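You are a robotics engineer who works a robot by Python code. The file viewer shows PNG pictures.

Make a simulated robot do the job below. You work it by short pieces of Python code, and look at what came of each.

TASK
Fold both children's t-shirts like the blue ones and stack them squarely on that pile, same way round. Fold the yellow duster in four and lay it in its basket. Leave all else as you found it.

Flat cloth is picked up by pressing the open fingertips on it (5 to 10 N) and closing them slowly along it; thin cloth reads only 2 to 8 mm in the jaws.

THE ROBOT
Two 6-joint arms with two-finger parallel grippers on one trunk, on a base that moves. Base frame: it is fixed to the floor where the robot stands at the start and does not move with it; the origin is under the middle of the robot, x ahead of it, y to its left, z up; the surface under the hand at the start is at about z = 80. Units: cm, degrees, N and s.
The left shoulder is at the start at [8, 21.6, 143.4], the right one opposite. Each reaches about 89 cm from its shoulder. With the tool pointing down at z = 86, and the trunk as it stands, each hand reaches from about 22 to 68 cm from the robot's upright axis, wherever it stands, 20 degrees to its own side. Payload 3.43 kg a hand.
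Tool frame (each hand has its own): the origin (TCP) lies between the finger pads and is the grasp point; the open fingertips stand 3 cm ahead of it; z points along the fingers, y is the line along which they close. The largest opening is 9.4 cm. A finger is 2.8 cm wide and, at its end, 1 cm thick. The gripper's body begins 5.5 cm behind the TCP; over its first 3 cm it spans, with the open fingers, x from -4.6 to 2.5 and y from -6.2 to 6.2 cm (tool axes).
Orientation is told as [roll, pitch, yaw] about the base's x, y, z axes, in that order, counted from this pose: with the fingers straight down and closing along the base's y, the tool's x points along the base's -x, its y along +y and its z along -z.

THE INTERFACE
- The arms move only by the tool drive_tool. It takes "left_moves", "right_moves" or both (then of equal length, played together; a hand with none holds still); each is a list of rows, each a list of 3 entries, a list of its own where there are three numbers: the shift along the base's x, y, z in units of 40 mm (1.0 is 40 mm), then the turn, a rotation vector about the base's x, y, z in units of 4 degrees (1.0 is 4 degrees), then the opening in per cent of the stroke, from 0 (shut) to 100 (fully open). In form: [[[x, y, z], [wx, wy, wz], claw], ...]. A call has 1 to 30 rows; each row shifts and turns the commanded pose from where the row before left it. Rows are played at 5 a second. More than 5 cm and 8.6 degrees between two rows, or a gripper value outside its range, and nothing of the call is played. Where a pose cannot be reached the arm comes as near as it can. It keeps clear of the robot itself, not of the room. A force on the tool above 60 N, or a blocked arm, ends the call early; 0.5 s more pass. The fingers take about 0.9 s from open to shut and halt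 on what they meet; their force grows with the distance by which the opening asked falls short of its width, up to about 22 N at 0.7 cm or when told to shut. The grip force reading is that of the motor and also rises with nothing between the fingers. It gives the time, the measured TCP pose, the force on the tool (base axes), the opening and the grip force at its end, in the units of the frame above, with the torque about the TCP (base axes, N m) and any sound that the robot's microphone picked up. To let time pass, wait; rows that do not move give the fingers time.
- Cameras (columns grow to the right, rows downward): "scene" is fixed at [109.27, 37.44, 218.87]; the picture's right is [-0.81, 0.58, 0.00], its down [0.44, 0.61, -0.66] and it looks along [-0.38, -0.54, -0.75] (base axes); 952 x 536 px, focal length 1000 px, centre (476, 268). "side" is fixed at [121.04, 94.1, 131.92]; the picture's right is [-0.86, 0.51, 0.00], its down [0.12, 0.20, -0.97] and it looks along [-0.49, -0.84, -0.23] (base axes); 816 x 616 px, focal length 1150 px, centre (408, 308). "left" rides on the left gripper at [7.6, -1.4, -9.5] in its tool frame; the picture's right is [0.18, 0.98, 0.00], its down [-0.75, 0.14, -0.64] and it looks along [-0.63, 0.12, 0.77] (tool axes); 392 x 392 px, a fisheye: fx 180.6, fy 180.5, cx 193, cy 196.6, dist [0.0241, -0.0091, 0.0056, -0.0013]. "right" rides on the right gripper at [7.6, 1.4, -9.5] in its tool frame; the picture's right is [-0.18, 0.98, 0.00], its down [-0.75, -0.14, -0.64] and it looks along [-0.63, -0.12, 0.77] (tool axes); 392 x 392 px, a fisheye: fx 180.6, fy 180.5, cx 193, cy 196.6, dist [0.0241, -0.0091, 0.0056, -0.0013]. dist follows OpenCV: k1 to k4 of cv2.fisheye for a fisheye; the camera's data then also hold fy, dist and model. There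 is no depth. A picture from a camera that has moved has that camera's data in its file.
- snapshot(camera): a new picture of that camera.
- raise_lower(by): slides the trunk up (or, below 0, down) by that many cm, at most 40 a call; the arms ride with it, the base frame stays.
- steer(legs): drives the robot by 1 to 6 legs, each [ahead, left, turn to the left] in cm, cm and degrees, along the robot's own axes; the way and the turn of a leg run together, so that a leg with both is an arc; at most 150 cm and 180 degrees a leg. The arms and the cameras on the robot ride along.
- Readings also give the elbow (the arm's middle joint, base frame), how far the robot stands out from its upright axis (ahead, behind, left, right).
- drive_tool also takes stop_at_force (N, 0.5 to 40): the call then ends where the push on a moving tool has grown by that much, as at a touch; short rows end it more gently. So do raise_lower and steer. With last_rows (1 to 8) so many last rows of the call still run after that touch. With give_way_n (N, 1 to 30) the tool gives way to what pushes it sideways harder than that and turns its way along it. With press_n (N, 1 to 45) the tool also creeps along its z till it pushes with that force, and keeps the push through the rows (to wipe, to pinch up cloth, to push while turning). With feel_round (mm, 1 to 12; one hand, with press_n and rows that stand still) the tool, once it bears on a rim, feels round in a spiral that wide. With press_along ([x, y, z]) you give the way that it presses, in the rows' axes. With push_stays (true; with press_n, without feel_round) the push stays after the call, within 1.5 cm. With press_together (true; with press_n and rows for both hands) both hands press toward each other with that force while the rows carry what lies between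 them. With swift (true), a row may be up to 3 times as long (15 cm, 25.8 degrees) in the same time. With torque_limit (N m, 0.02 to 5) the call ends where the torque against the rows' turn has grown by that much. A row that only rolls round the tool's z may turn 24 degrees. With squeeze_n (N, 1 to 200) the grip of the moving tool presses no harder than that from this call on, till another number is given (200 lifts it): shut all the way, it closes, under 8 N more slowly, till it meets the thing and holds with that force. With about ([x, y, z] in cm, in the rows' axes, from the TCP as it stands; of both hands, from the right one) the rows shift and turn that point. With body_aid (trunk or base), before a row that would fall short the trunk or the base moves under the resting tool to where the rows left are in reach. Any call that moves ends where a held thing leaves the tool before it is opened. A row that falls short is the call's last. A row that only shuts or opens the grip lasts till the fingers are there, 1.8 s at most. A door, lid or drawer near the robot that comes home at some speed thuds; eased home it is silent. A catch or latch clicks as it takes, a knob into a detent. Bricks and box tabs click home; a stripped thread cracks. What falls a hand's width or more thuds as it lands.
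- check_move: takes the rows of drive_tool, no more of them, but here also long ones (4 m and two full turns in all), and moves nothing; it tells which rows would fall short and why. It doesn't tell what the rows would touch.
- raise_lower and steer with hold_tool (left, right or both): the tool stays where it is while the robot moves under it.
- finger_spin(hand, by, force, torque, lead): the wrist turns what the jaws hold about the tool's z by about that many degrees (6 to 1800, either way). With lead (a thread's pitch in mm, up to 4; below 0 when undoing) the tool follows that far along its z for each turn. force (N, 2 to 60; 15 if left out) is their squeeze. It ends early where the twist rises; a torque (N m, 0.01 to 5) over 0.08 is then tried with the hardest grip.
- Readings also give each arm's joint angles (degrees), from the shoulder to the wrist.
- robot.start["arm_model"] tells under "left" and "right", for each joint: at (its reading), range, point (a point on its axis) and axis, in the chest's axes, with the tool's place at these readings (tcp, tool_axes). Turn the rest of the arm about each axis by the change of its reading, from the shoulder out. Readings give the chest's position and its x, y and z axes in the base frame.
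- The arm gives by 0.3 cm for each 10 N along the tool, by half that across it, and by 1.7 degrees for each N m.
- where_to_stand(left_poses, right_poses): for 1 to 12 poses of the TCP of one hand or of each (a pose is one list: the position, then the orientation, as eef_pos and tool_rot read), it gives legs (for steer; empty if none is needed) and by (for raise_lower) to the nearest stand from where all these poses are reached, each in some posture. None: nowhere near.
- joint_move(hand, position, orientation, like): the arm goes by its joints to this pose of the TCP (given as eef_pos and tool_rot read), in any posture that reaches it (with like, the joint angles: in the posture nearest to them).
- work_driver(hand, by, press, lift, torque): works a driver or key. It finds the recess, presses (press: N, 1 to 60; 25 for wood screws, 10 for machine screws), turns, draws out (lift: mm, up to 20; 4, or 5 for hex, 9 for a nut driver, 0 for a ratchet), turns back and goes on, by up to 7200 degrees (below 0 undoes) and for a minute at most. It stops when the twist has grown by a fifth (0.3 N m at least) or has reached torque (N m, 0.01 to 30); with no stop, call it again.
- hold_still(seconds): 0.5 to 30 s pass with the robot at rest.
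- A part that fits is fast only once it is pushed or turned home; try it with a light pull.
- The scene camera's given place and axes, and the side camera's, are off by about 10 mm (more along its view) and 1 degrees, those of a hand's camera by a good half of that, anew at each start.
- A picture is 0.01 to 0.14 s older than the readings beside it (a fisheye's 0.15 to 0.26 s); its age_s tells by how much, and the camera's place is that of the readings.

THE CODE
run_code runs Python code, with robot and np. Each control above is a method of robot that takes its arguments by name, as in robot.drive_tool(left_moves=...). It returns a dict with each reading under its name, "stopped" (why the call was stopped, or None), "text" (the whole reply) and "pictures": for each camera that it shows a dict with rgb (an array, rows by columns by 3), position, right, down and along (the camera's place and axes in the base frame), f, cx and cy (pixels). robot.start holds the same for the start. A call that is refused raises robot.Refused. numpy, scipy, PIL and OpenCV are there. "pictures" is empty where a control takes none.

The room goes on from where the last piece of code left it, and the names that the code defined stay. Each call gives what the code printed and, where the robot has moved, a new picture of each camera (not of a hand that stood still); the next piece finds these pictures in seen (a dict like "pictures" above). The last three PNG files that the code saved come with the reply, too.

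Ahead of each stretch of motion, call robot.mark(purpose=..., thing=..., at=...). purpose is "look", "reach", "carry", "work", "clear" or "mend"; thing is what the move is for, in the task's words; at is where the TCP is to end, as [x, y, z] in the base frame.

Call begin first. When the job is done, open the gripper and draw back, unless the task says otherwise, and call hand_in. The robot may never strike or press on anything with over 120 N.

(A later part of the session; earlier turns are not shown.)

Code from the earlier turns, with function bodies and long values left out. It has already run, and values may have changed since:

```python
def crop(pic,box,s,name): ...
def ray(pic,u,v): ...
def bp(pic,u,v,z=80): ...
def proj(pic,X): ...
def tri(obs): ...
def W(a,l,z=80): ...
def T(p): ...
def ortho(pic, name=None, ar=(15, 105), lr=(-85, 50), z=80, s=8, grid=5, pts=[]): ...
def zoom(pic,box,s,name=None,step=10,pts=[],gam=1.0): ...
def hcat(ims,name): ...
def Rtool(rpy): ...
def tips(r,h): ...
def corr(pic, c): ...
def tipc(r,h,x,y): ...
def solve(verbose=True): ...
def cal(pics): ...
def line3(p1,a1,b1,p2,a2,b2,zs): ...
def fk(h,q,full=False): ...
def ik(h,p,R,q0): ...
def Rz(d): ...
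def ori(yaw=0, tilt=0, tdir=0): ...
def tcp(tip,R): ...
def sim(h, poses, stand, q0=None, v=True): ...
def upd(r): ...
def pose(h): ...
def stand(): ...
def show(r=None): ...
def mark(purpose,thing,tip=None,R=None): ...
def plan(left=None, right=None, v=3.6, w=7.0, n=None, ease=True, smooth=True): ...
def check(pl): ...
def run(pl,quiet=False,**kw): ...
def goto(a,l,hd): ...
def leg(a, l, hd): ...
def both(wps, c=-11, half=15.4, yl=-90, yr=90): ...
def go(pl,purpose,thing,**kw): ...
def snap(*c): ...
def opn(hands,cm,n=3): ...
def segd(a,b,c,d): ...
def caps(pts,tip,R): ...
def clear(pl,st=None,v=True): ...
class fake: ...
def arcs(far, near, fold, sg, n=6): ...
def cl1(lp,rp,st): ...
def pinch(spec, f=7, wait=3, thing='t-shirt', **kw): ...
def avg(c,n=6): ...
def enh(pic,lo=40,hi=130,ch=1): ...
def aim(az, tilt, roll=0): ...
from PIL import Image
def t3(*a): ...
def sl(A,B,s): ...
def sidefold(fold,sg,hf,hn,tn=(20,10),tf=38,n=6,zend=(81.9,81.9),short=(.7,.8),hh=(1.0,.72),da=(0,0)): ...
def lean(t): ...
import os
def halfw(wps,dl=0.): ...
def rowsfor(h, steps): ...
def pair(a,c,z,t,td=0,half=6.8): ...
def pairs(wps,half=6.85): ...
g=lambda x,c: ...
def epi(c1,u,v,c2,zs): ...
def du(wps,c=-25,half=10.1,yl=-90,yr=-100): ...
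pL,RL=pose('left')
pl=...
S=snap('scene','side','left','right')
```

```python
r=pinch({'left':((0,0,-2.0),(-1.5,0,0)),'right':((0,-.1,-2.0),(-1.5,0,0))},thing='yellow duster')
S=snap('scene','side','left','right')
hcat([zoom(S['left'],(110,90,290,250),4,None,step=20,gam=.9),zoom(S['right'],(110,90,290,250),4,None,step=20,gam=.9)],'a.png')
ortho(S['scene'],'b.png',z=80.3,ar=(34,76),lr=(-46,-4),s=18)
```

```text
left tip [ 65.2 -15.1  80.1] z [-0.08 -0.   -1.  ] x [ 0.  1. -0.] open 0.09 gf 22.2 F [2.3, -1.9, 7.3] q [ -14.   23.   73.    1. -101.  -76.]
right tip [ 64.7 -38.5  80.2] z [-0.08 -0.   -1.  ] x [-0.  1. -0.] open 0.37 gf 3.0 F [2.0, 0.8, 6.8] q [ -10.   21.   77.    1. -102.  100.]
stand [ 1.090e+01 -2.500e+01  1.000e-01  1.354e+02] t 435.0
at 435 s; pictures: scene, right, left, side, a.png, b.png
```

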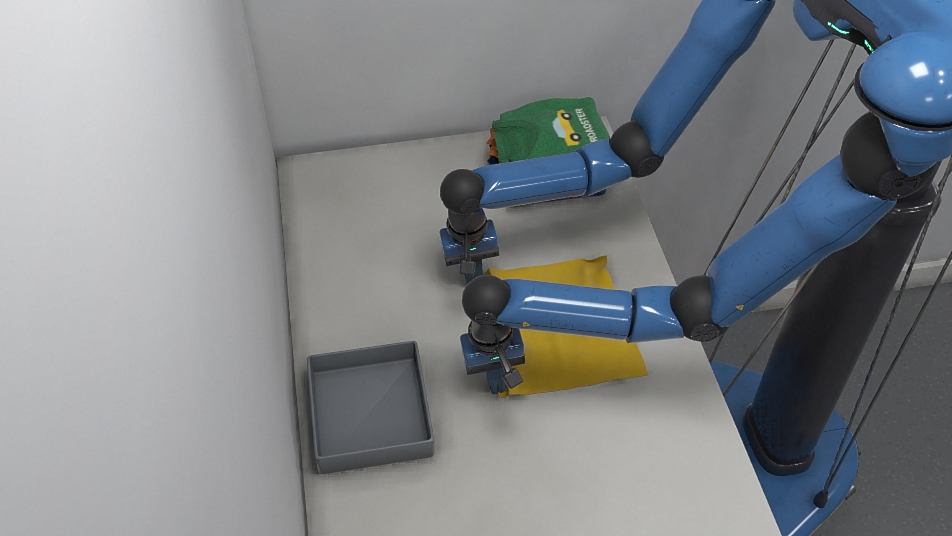

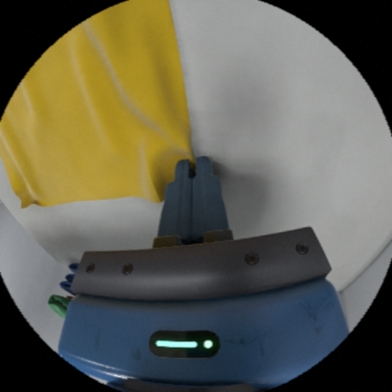

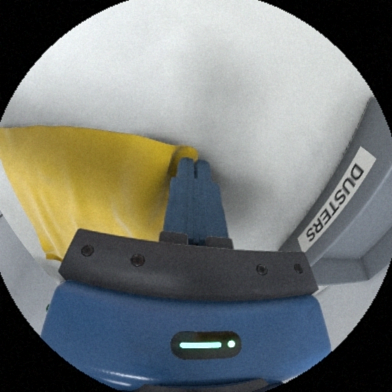

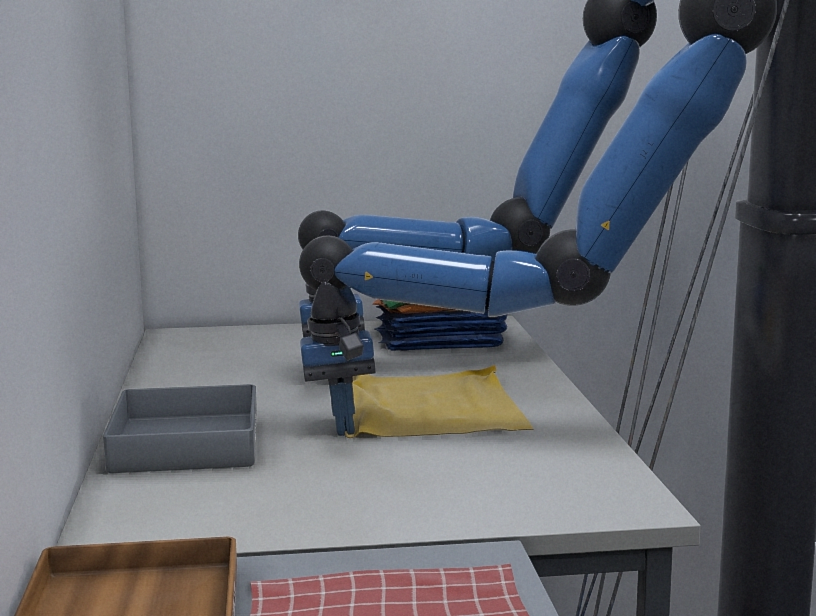

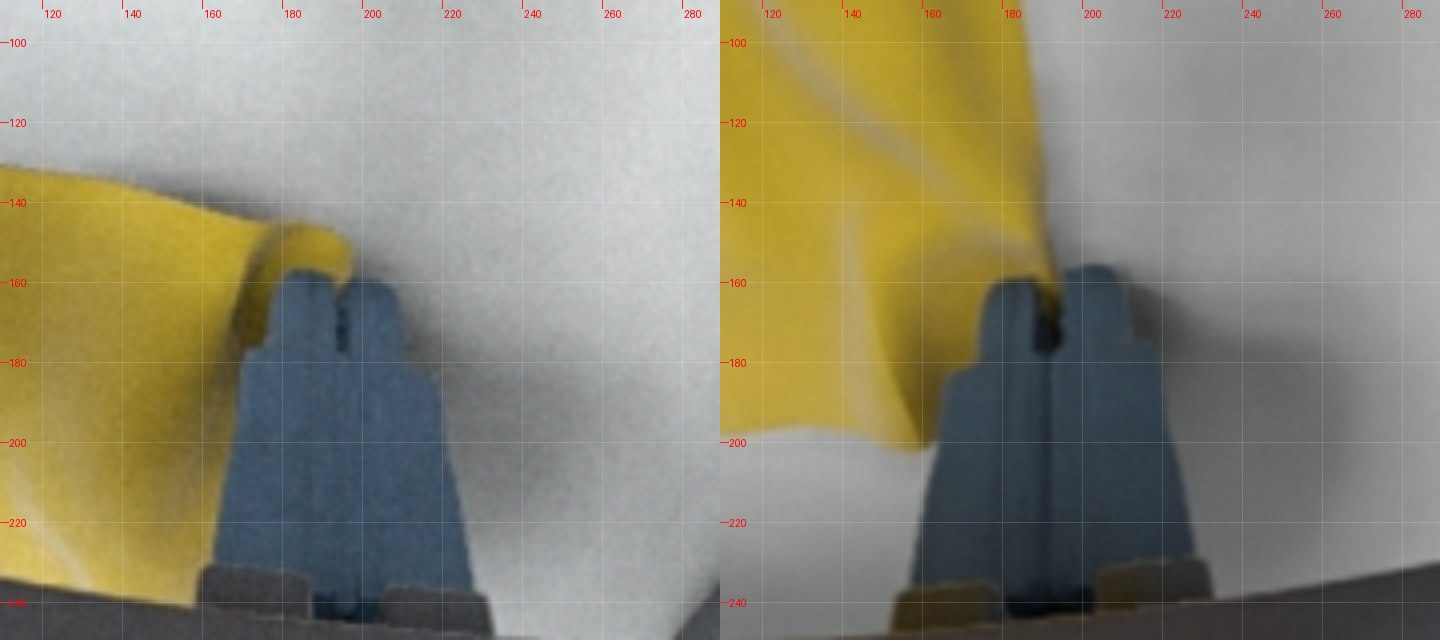

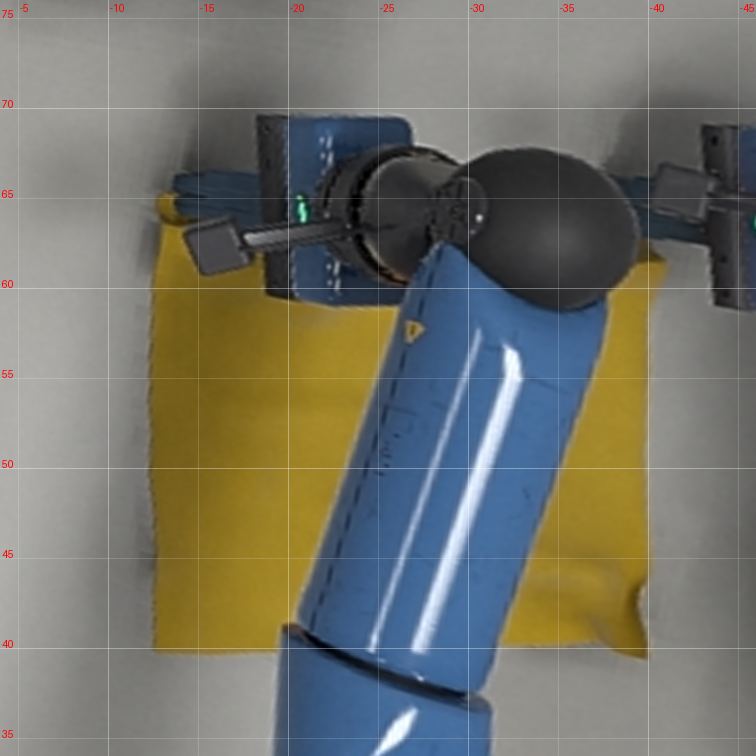

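```python
pL,RL=pose('left');pR,RR=pose('right')
pl=plan(left=[((64.9,-15.1,83),ori(-90,0)),((62.5,-15.05,86.8),ori(-90,8))],right=[((64.4,-38.5,83),ori(-90,0)),((62,-38.45,86.8),ori(-90,8))],v=2)
r=go(pl,'work','yellow duster')
S=snap('scene','side','left','right')
hcat([zoom(S['left'],(110,90,290,250),4,None,step=20,gam=.9),zoom(S['right'],(110,90,290,250),4,None,step=20,gam=.9)],'a.png')
zoom(S['side'],(300,310,560,460),4.5,'b.png',step=20,gam=.9)
```

```text
left tip [ 62.3 -15.   86.5] z [ 0.13  0.01 -0.99] x [0.   1.   0.01] open 0.06 gf 21.9 F [1.3, -0.5, -0.5] q [ -16.   12.  101.   -2. -106.  -75.]
right tip [ 61.9 -38.5  86.5] z [ 0.13  0.   -0.99] x [-0.  1.  0.] open 0.15 gf 22.3 F [-0.5, -0.1, 0.6] q [ -11.   10.  104.   -2. -106.  101.]
stand [ 1.100e+01 -2.500e+01  1.000e-01  1.354e+02] t 436.7
at 437 s; pictures: scene, right, left, side, a.png, b.png
```

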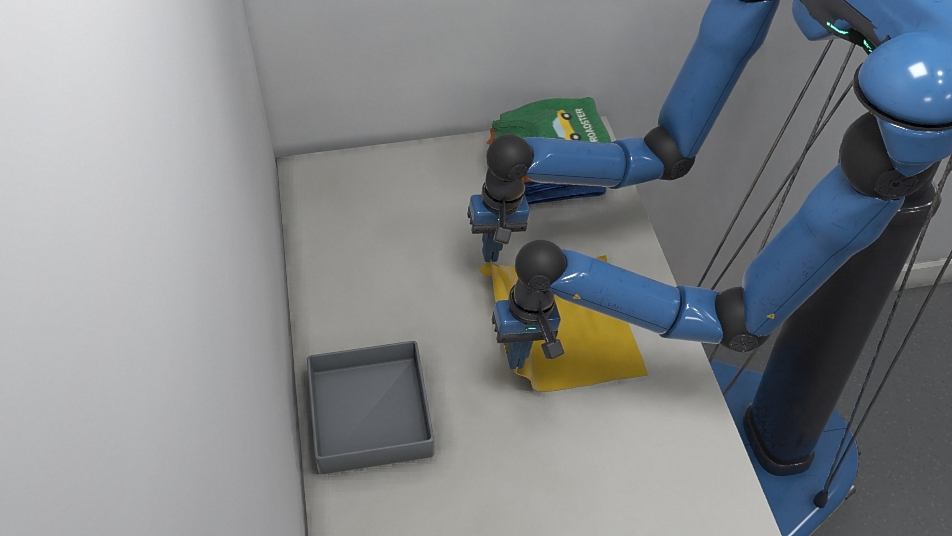

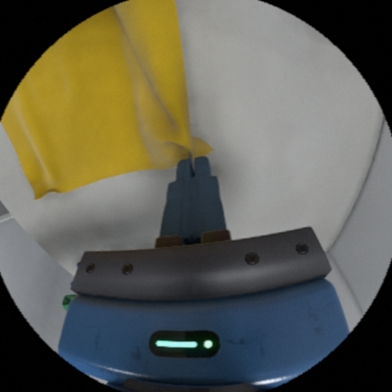

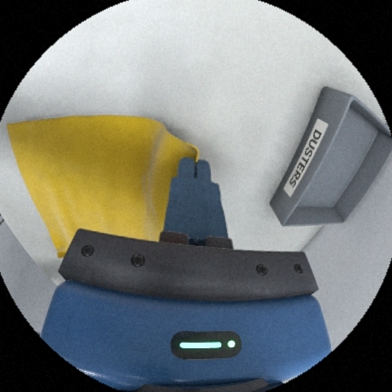

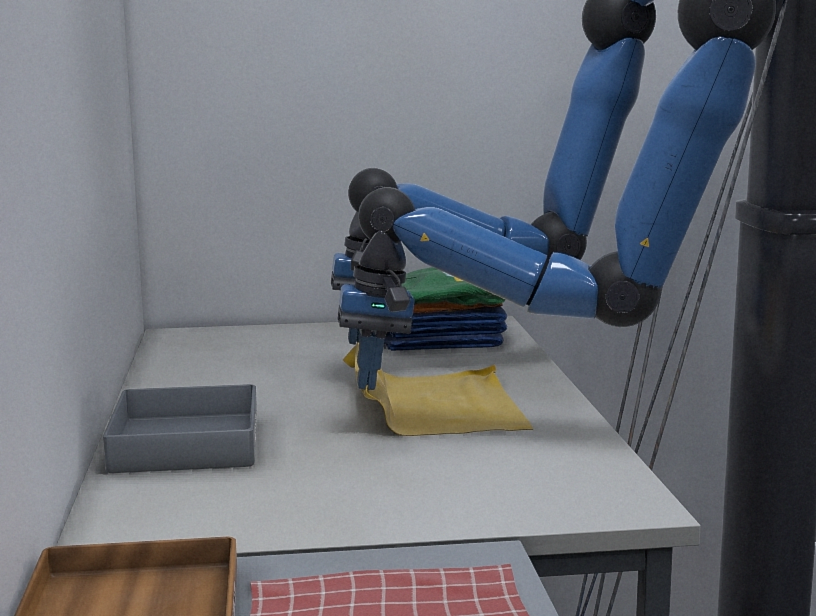

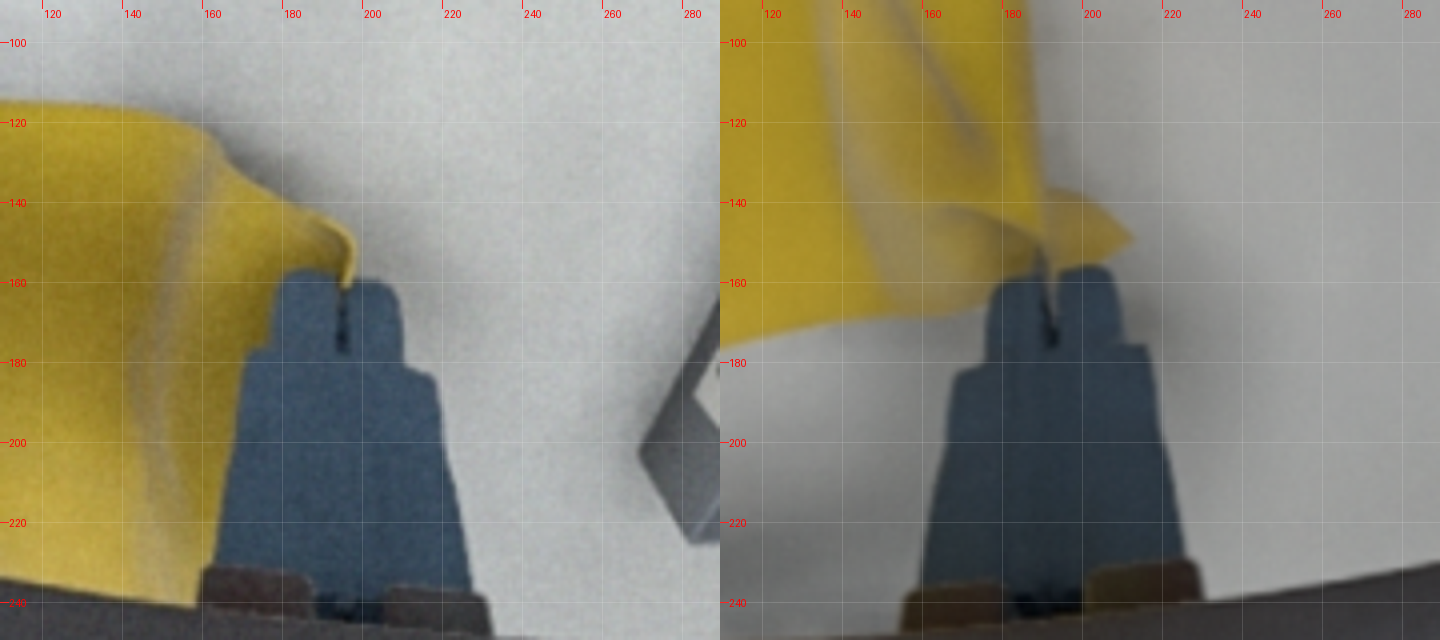

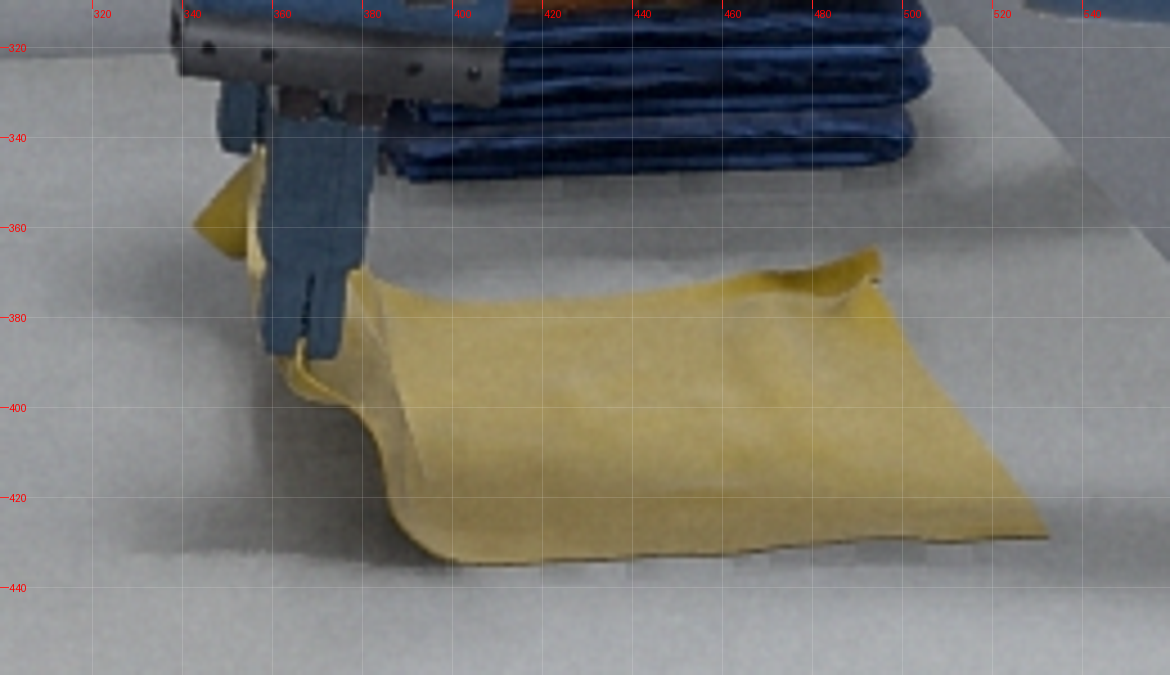

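```python
W5=[(58,89.5,15),(53,90.5,22),(48,89.3,28),(43.6,86,33),(40.8,82.2,34)];ss=np.linspace(.2,1,5)
pl=plan(left=[((a,-15+.7*s,z),ori(-90,t)) for (a,z,t),s in zip(W5,ss)],right=[((a-.3,-38.45+.7*s,z),ori(-90,t)) for (a,z,t),s in zip(W5,ss)],v=2.4);clear(pl)
r=go(pl,'work','yellow duster')
S=snap('scene','side','left','right')
ortho(S['scene'],'a.png',z=80.7,ar=(34,60),lr=(-46,-6),s=26)
zoom(S['side'],(380,330,580,450),5.5,'b.png',step=20,gam=.9)
hcat([zoom(S['left'],(110,70,330,250),3.5,None,step=20,gam=.9),zoom(S['right'],(110,40,330,220),3.5,None,step=20,gam=.9)],'c.png')
```

```text
clear [9, 9, 9, 9, 9, 9, 9, 9, 9, 9, 9, 9, 9, 9]
left err max 0.0 dq max [5. 5. 6. 4. 5. 6.] end q [-51. -35. 128. -27. -72. -35.]
right err max 0.0 dq max [5. 6. 6. 4. 6. 7.] end q [-46. -39. 130. -26. -68. 141.]
left tip [ 40.8 -14.3  82.2] z [ 0.56 -0.   -0.83] x [ 0.01  1.   -0.  ] open 0.06 gf 22.3 F [1.1, 0.2, 0.5] q [-51. -36. 128. -27. -72. -36.]
right tip [ 40.5 -37.7  82.2] z [ 0.56 -0.   -0.83] x [ 0.  1. -0.] open 0.15 gf 21.5 F [-1.1, -1.0, 2.9] q [-47. -38. 130. -26. -69. 142.]
stand [ 1.100e+01 -2.500e+01  1.000e-01  1.354e+02] t 439.8
at 440 s; pictures: scene, right, left, side, a.png, b.png, c.png
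```

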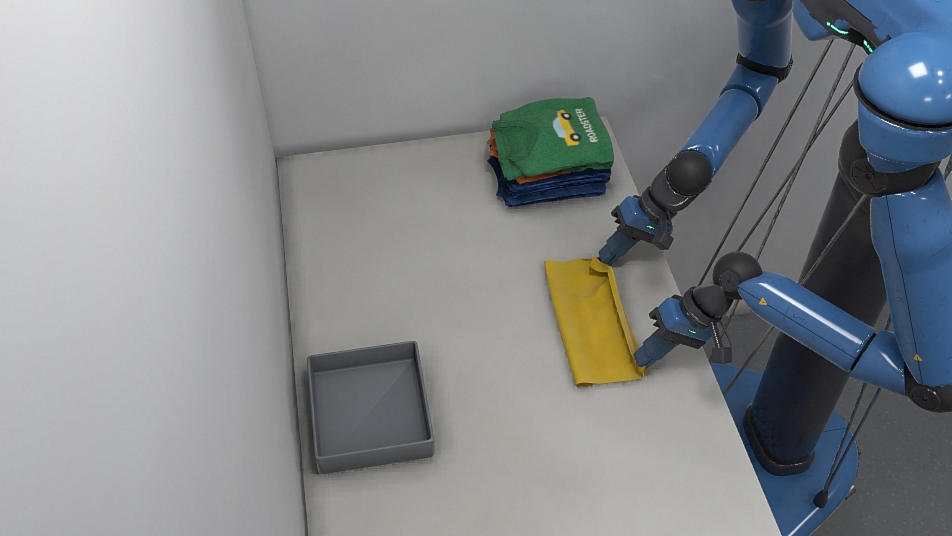

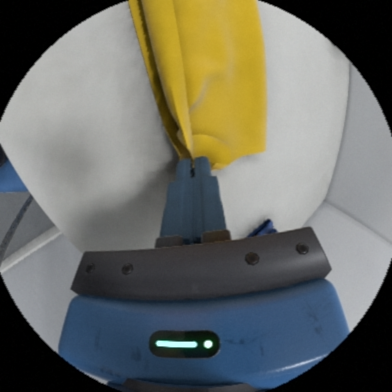

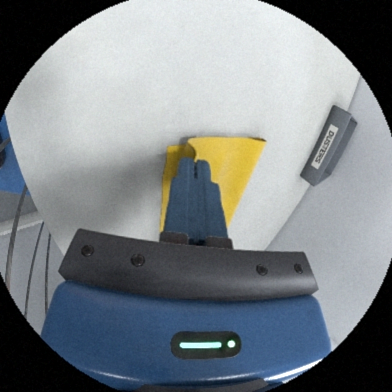

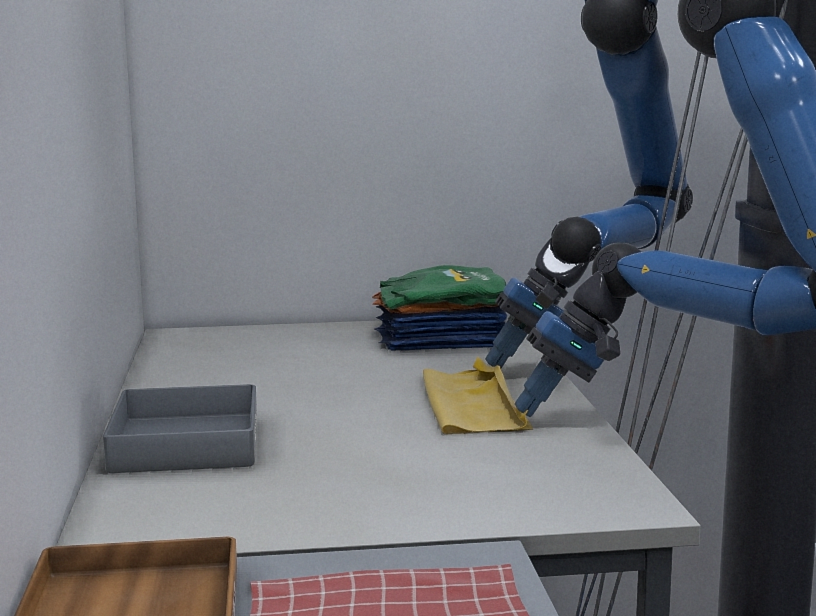

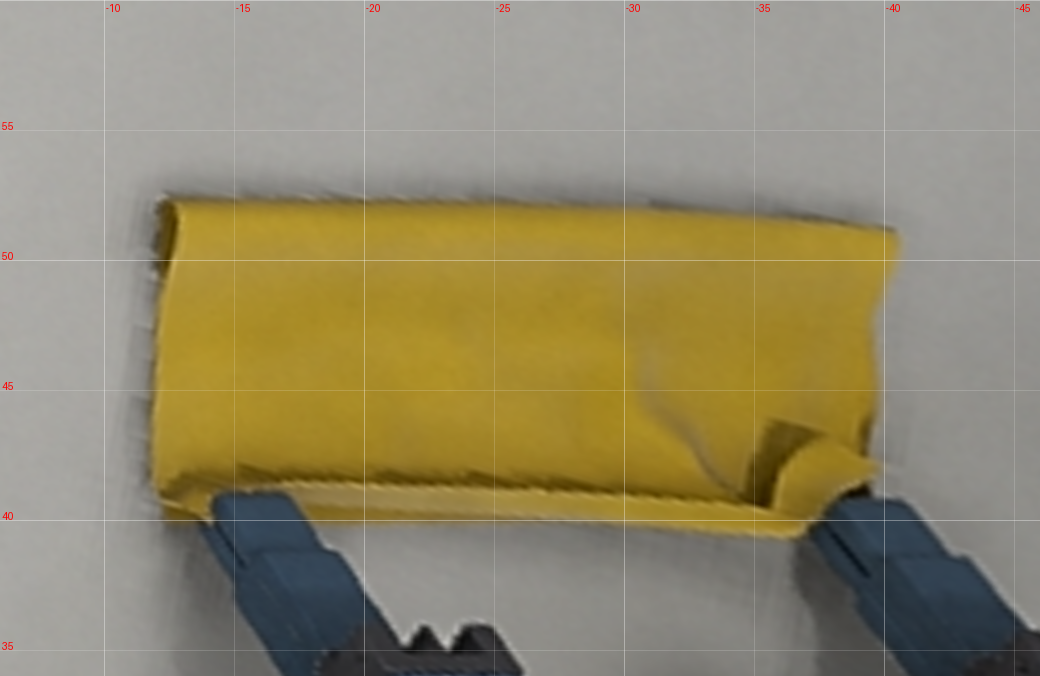

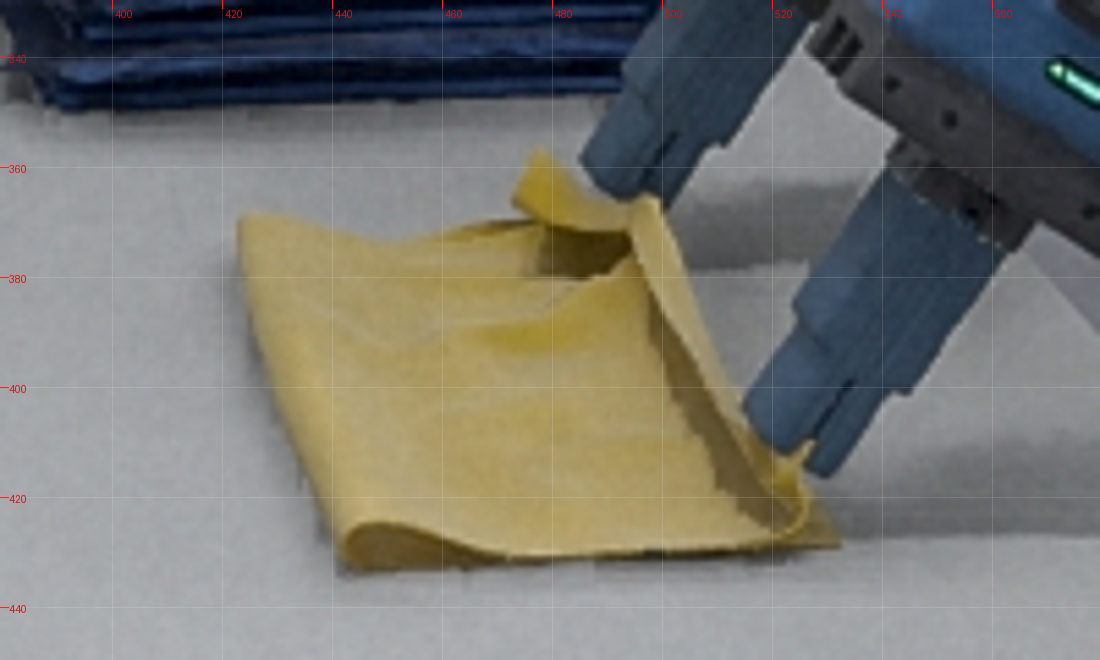

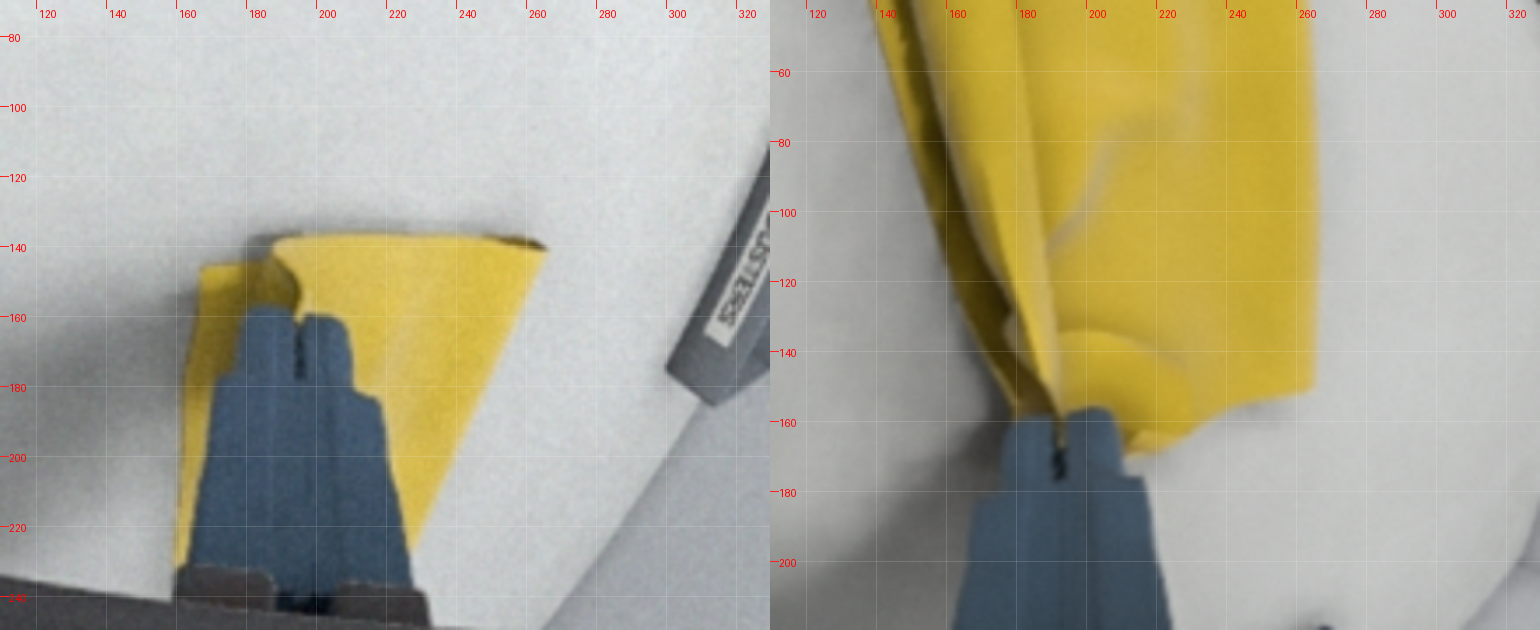

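```python
W6=[(45,87,30),(51,90.3,22),(56.5,90,16),(51,88.6,24),(46,85.3,31),(42.4,81.7,36)];ss=np.linspace(.2,1,6)
pl=plan(left=[((a,-14.3-.3*s,z),ori(-90,t)) for (a,z,t),s in zip(W6,ss)],right=[((a+.5*s,-37.75-.1*s,z),ori(-90,t)) for (a,z,t),s in zip(W6,ss)],v=2.6);clear(pl)
r=go(pl,'mend','yellow duster')
S=snap('scene','side','left','right')
ortho(S['scene'],'a.png',z=80.7,ar=(34,60),lr=(-46,-6),s=26)
zoom(S['side'],(380,330,580,450),5.5,'b.png',step=20,gam=.9)
hcat([zoom(S['left'],(110,70,330,250),3.5,None,step=20,gam=.9),zoom(S['right'],(110,40,330,220),3.5,None,step=20,gam=.9)],'c.png')
```

```text
clear [9, 9, 9, 9, 9, 9, 9, 9, 9, 9, 8, 8, 8, 8, 8, 8, 8]
left err max 0.0 dq max [5. 7. 5. 4. 7. 8.] end q [-49. -34. 126. -28. -69. -36.]
right err max 0.0 dq max [5. 7. 6. 4. 8. 7.] end q [-41. -36. 127. -25. -64. 136.]
left tip [ 42.4 -14.6  81.7] z [ 0.59 -0.   -0.81] x [-0.    1.   -0.01] open 0.06 gf 22.0 F [1.4, 0.0, 0.7] q [-49. -34. 126. -28. -69. -36.]
right tip [ 43.  -37.9  81.7] z [ 0.59  0.   -0.81] x [-0.  1.  0.] open 0.15 gf 22.8 F [-0.5, 0.2, 3.7] q [-40. -36. 127. -25. -64. 136.]
stand [ 1.100e+01 -2.500e+01  1.000e-01  1.354e+02] t 443.5
at 444 s; pictures: scene, right, left, side, a.png, b.png, c.png
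```

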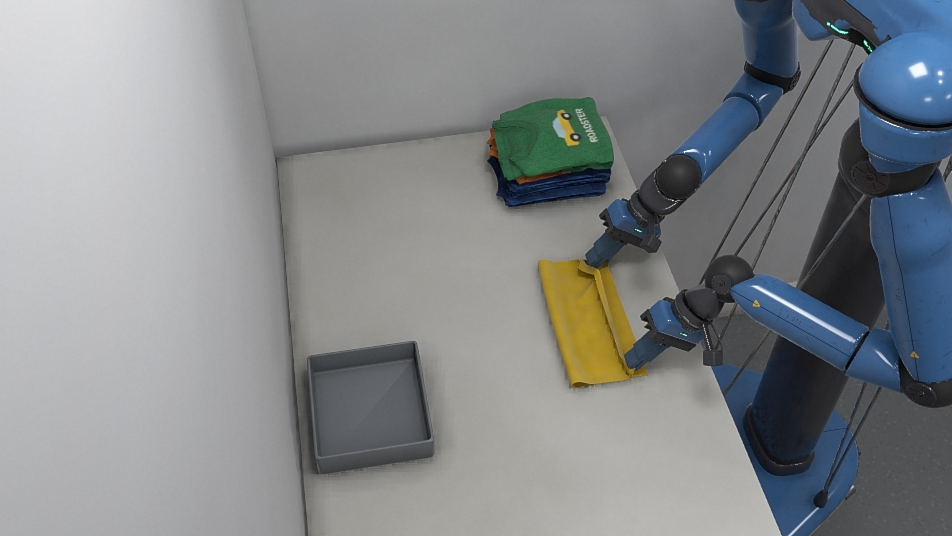

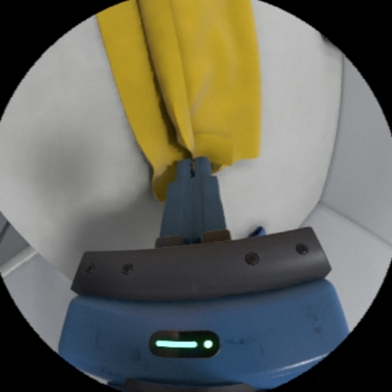

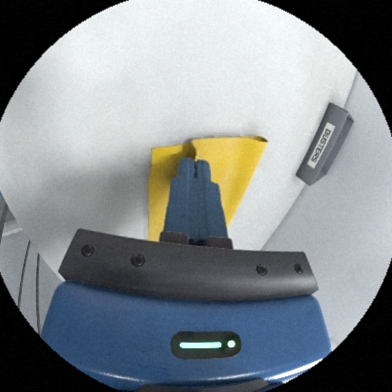

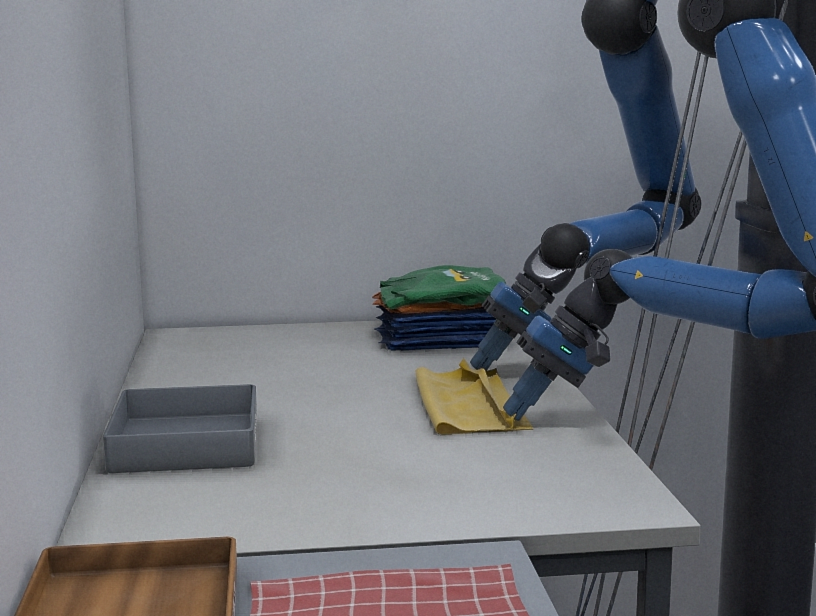

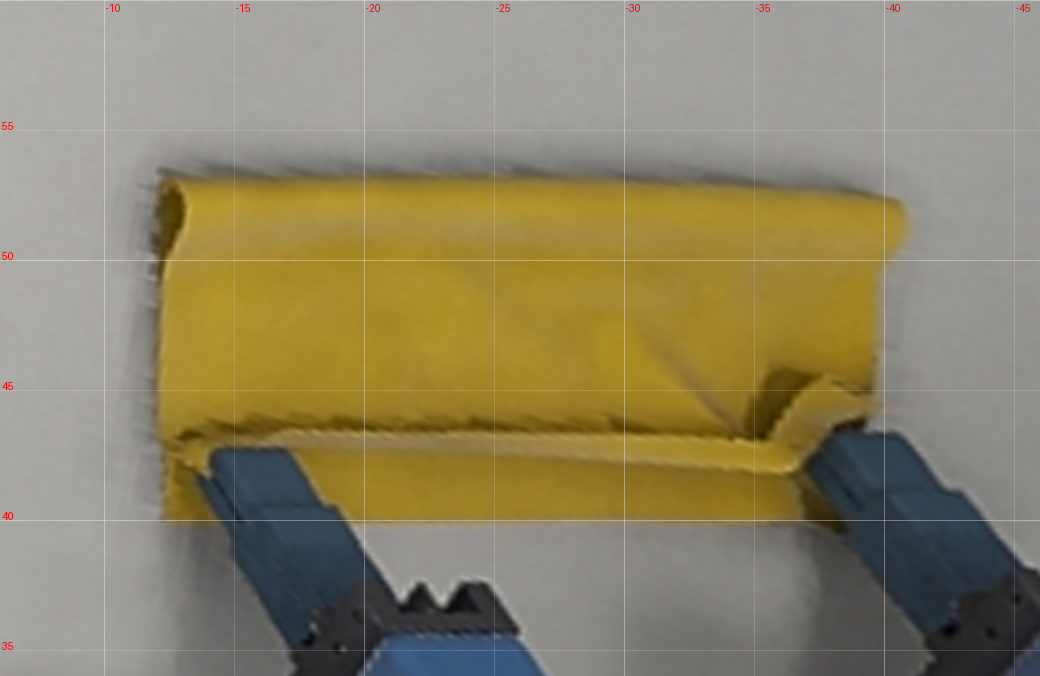

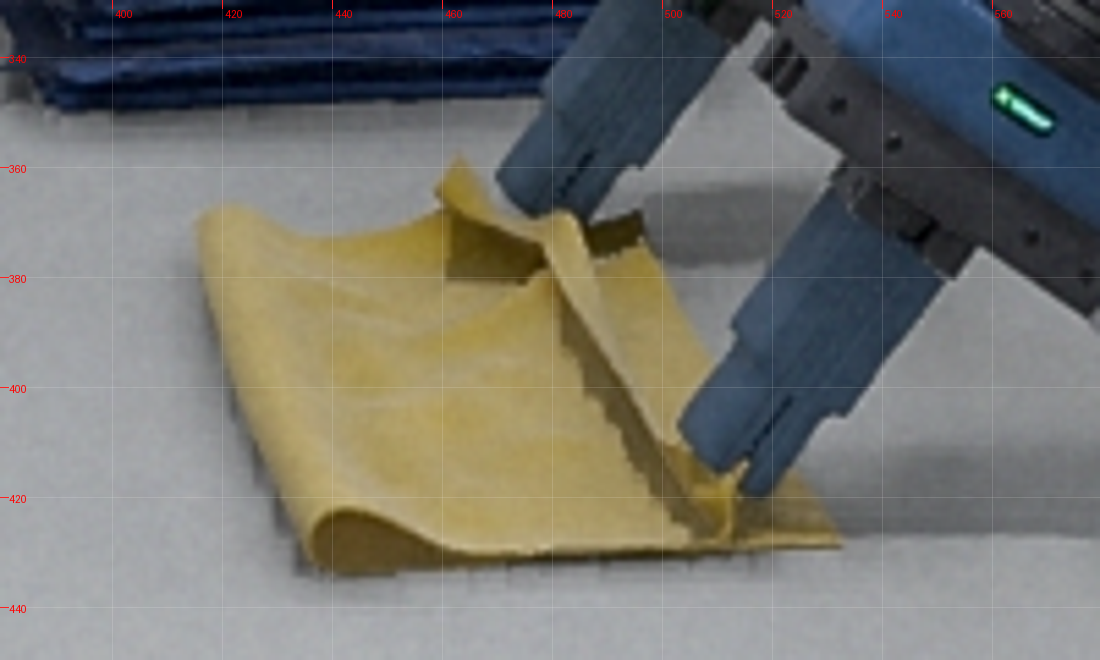

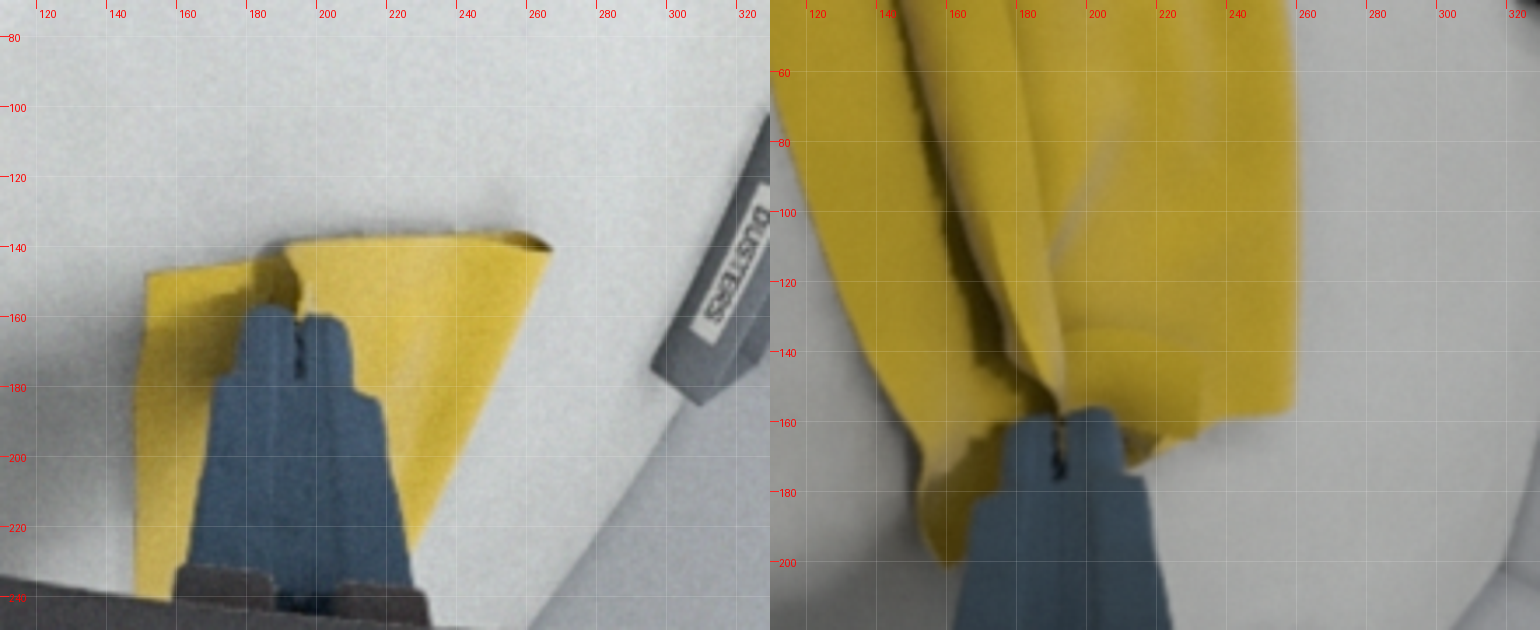

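```python
W7=[(42.2,81.7,35,.9),(41.6,81.6,32,1.8),(41.2,81.55,29,2),(39.6,81.4,24,2),(38.2,81.5,20,2),(37.8,83.5,18,2.4),(39,87,16,3)]
pl=plan(left=[((a,-14.6,z),ori(-90,t),o) for a,z,t,o in W7],right=[((a+.4,-37.9-min(1,i*.3),z),ori(-90,t),o) for i,(a,z,t,o) in enumerate(W7)],v=1.3,w=4,ease=False);clear(pl)
r=go(pl,'clear','yellow duster')
S=snap('scene','side','left','right')
ortho(S['scene'],'a.png',z=80.7,ar=(34,60),lr=(-46,-6),s=26)
zoom(S['side'],(380,330,580,450),5.5,'b.png',step=20,gam=.9)
ortho(S['left'],'c1.png',z=80.6,ar=(36,56),lr=(-28,-8),s=32);ortho(S['right'],'c2.png',z=80.6,ar=(36,56),lr=(-44,-24),s=32)
hcat([Image.open('c1.png'),Image.open('c2.png')],'c.png');os.remove('c1.png');os.remove('c2.png')
```

```text
clear [9, 9, 9, 9, 9, 9, 9, 9, 9, 9]
left err max 0.0 dq max [2. 2. 3. 4. 4. 4.] end q [-40. -27. 138. -10. -99. -53.]
right err max 0.0 dq max [3. 2. 3. 4. 4. 5.] end q [-29. -31. 140.  -8. -96. 117.]
left tip [ 39.  -14.6  86.9] z [ 0.28  0.01 -0.96] x [0.   1.   0.01] open 2.94 gf 0.0 F [-0.8, 1.5, -0.7] q [-40. -27. 138. -11. -99. -53.]
right tip [ 39.5 -38.8  87. ] z [ 0.28 -0.   -0.96] x [-0.  1. -0.] open 2.94 gf 0.0 F [-1.4, -0.2, 1.4] q [-29. -31. 140.  -8. -96. 117.]
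stand [ 1.100e+01 -2.500e+01  1.000e-01  1.354e+02] t 445.8
at 446 s; pictures: scene, right, left, side, a.png, b.png, c.png
```

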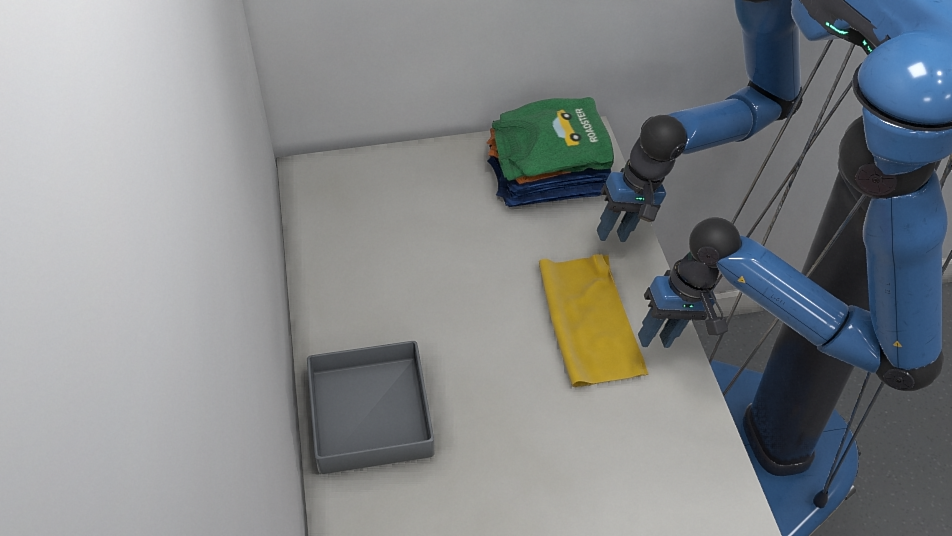

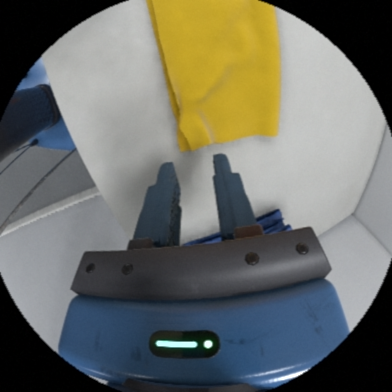

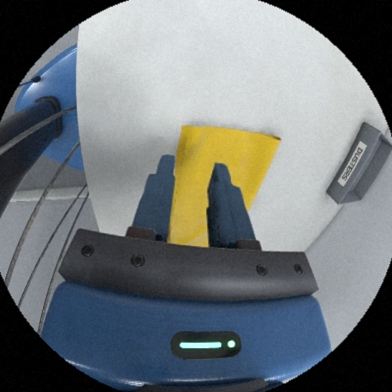

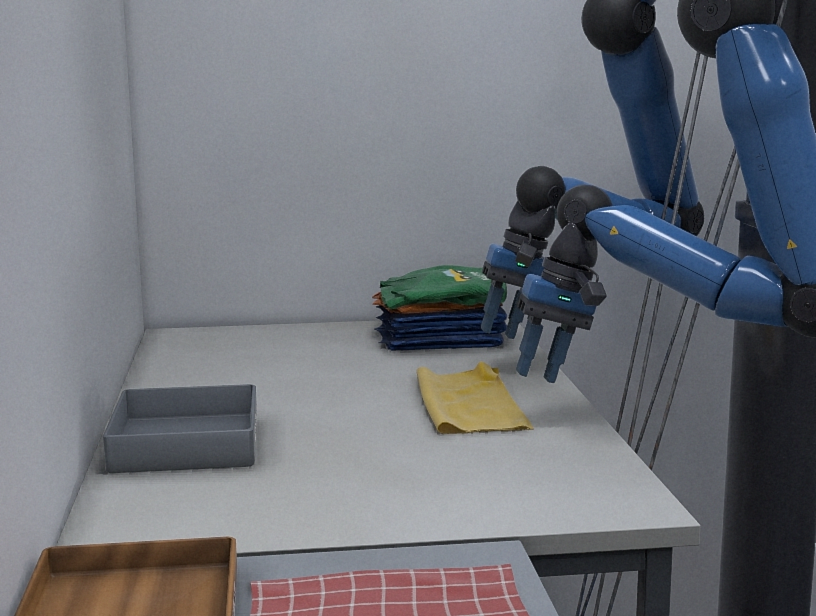

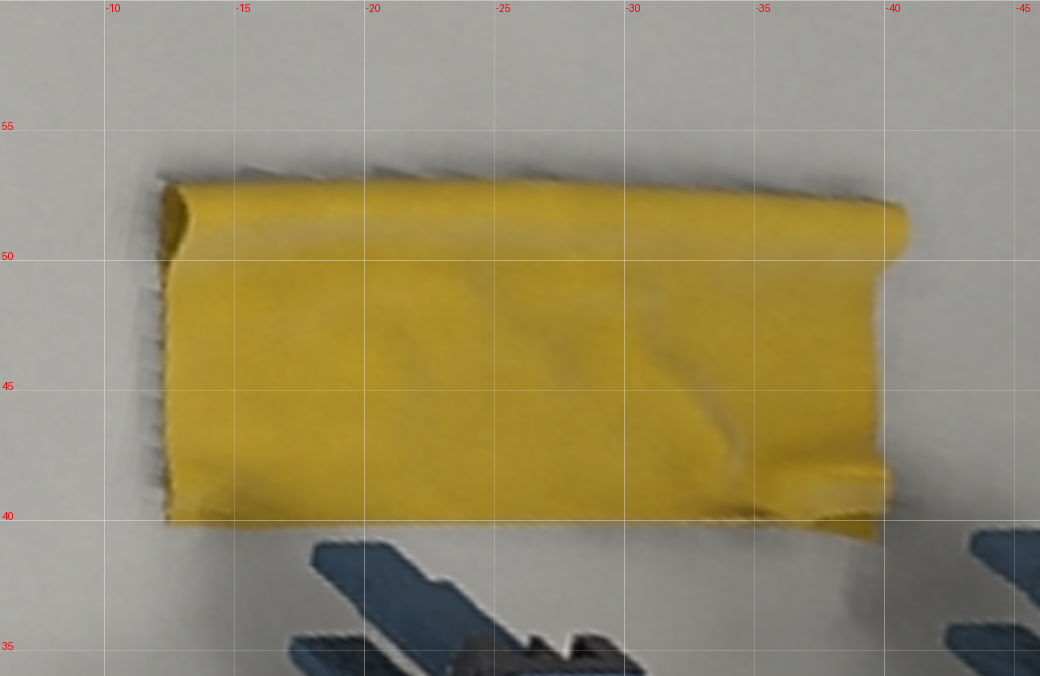

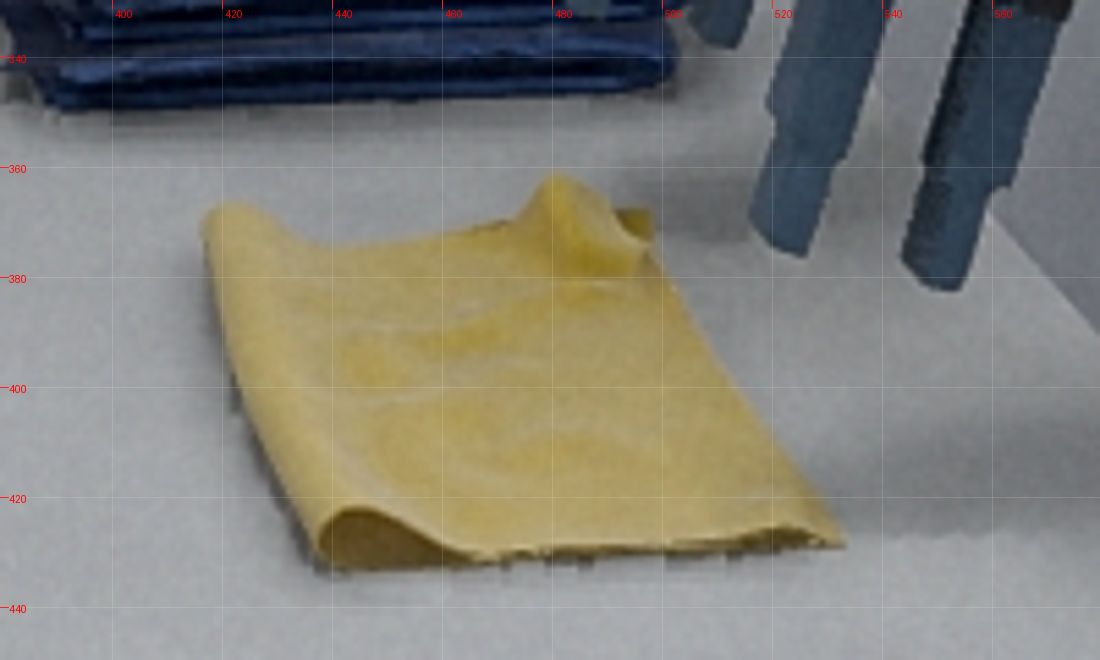

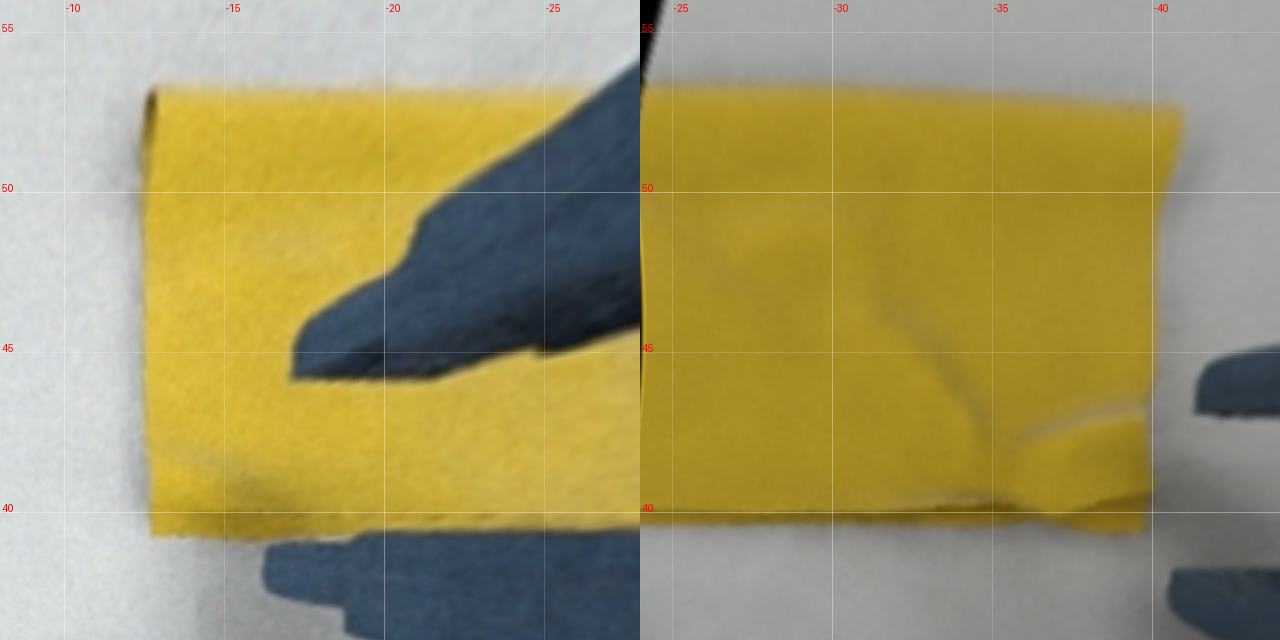

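```python
pl=plan(left=[((44,-3,88),ori(-50,14,-10),3.4),((50,6,89),ori(0,14,-10),4)],right=[((43,-26,86),ori(-50,9,0),3.4),((46.3,-13.3,82.3),ori(0,2.2,-90),3.6)]);clear(pl)
r=go(pl,'reach','yellow duster')
S=snap('scene','side','left','right')
zoom(S['right'],(110,90,290,250),4,'a.png',step=20,gam=.9)
ortho(S['right'],'b.png',z=80.4,ar=(36,56),lr=(-22,-6),s=36)
```

```text
clear [9, 9, 9, 9, 9, 8, 9, 9, 9, 10, 9, 8, 7, 7, 7, 7]
left err max 0.0 dq max [8. 2. 1. 3. 1. 5.] end q [  22.   -9.  129.    8. -108.  -19.]
right err max 0.0 dq max [3. 4. 5. 1. 3. 6.] end q [ -51.   13.   92.   -1. -107.   51.]
left tip [50.   6.1 89. ] z [ 0.24 -0.04 -0.97] x [-0.97 -0.01 -0.24] open 3.94 gf 0.1 F [0.0, -0.8, 0.9] q [  22.   -9.  129.    8. -108.  -19.]
right tip [ 46.3 -13.3  82.3] z [-0.01 -0.04 -1.  ] x [-1.    0.    0.01] open 3.56 gf 0.1 F [-1.3, -0.2, 0.2] q [ -51.   14.   92.   -1. -107.   51.]
stand [ 1.100e+01 -2.500e+01  1.000e-01  1.354e+02] t 449.2
at 449 s; pictures: scene, right, left, side, a.png, b.png
```

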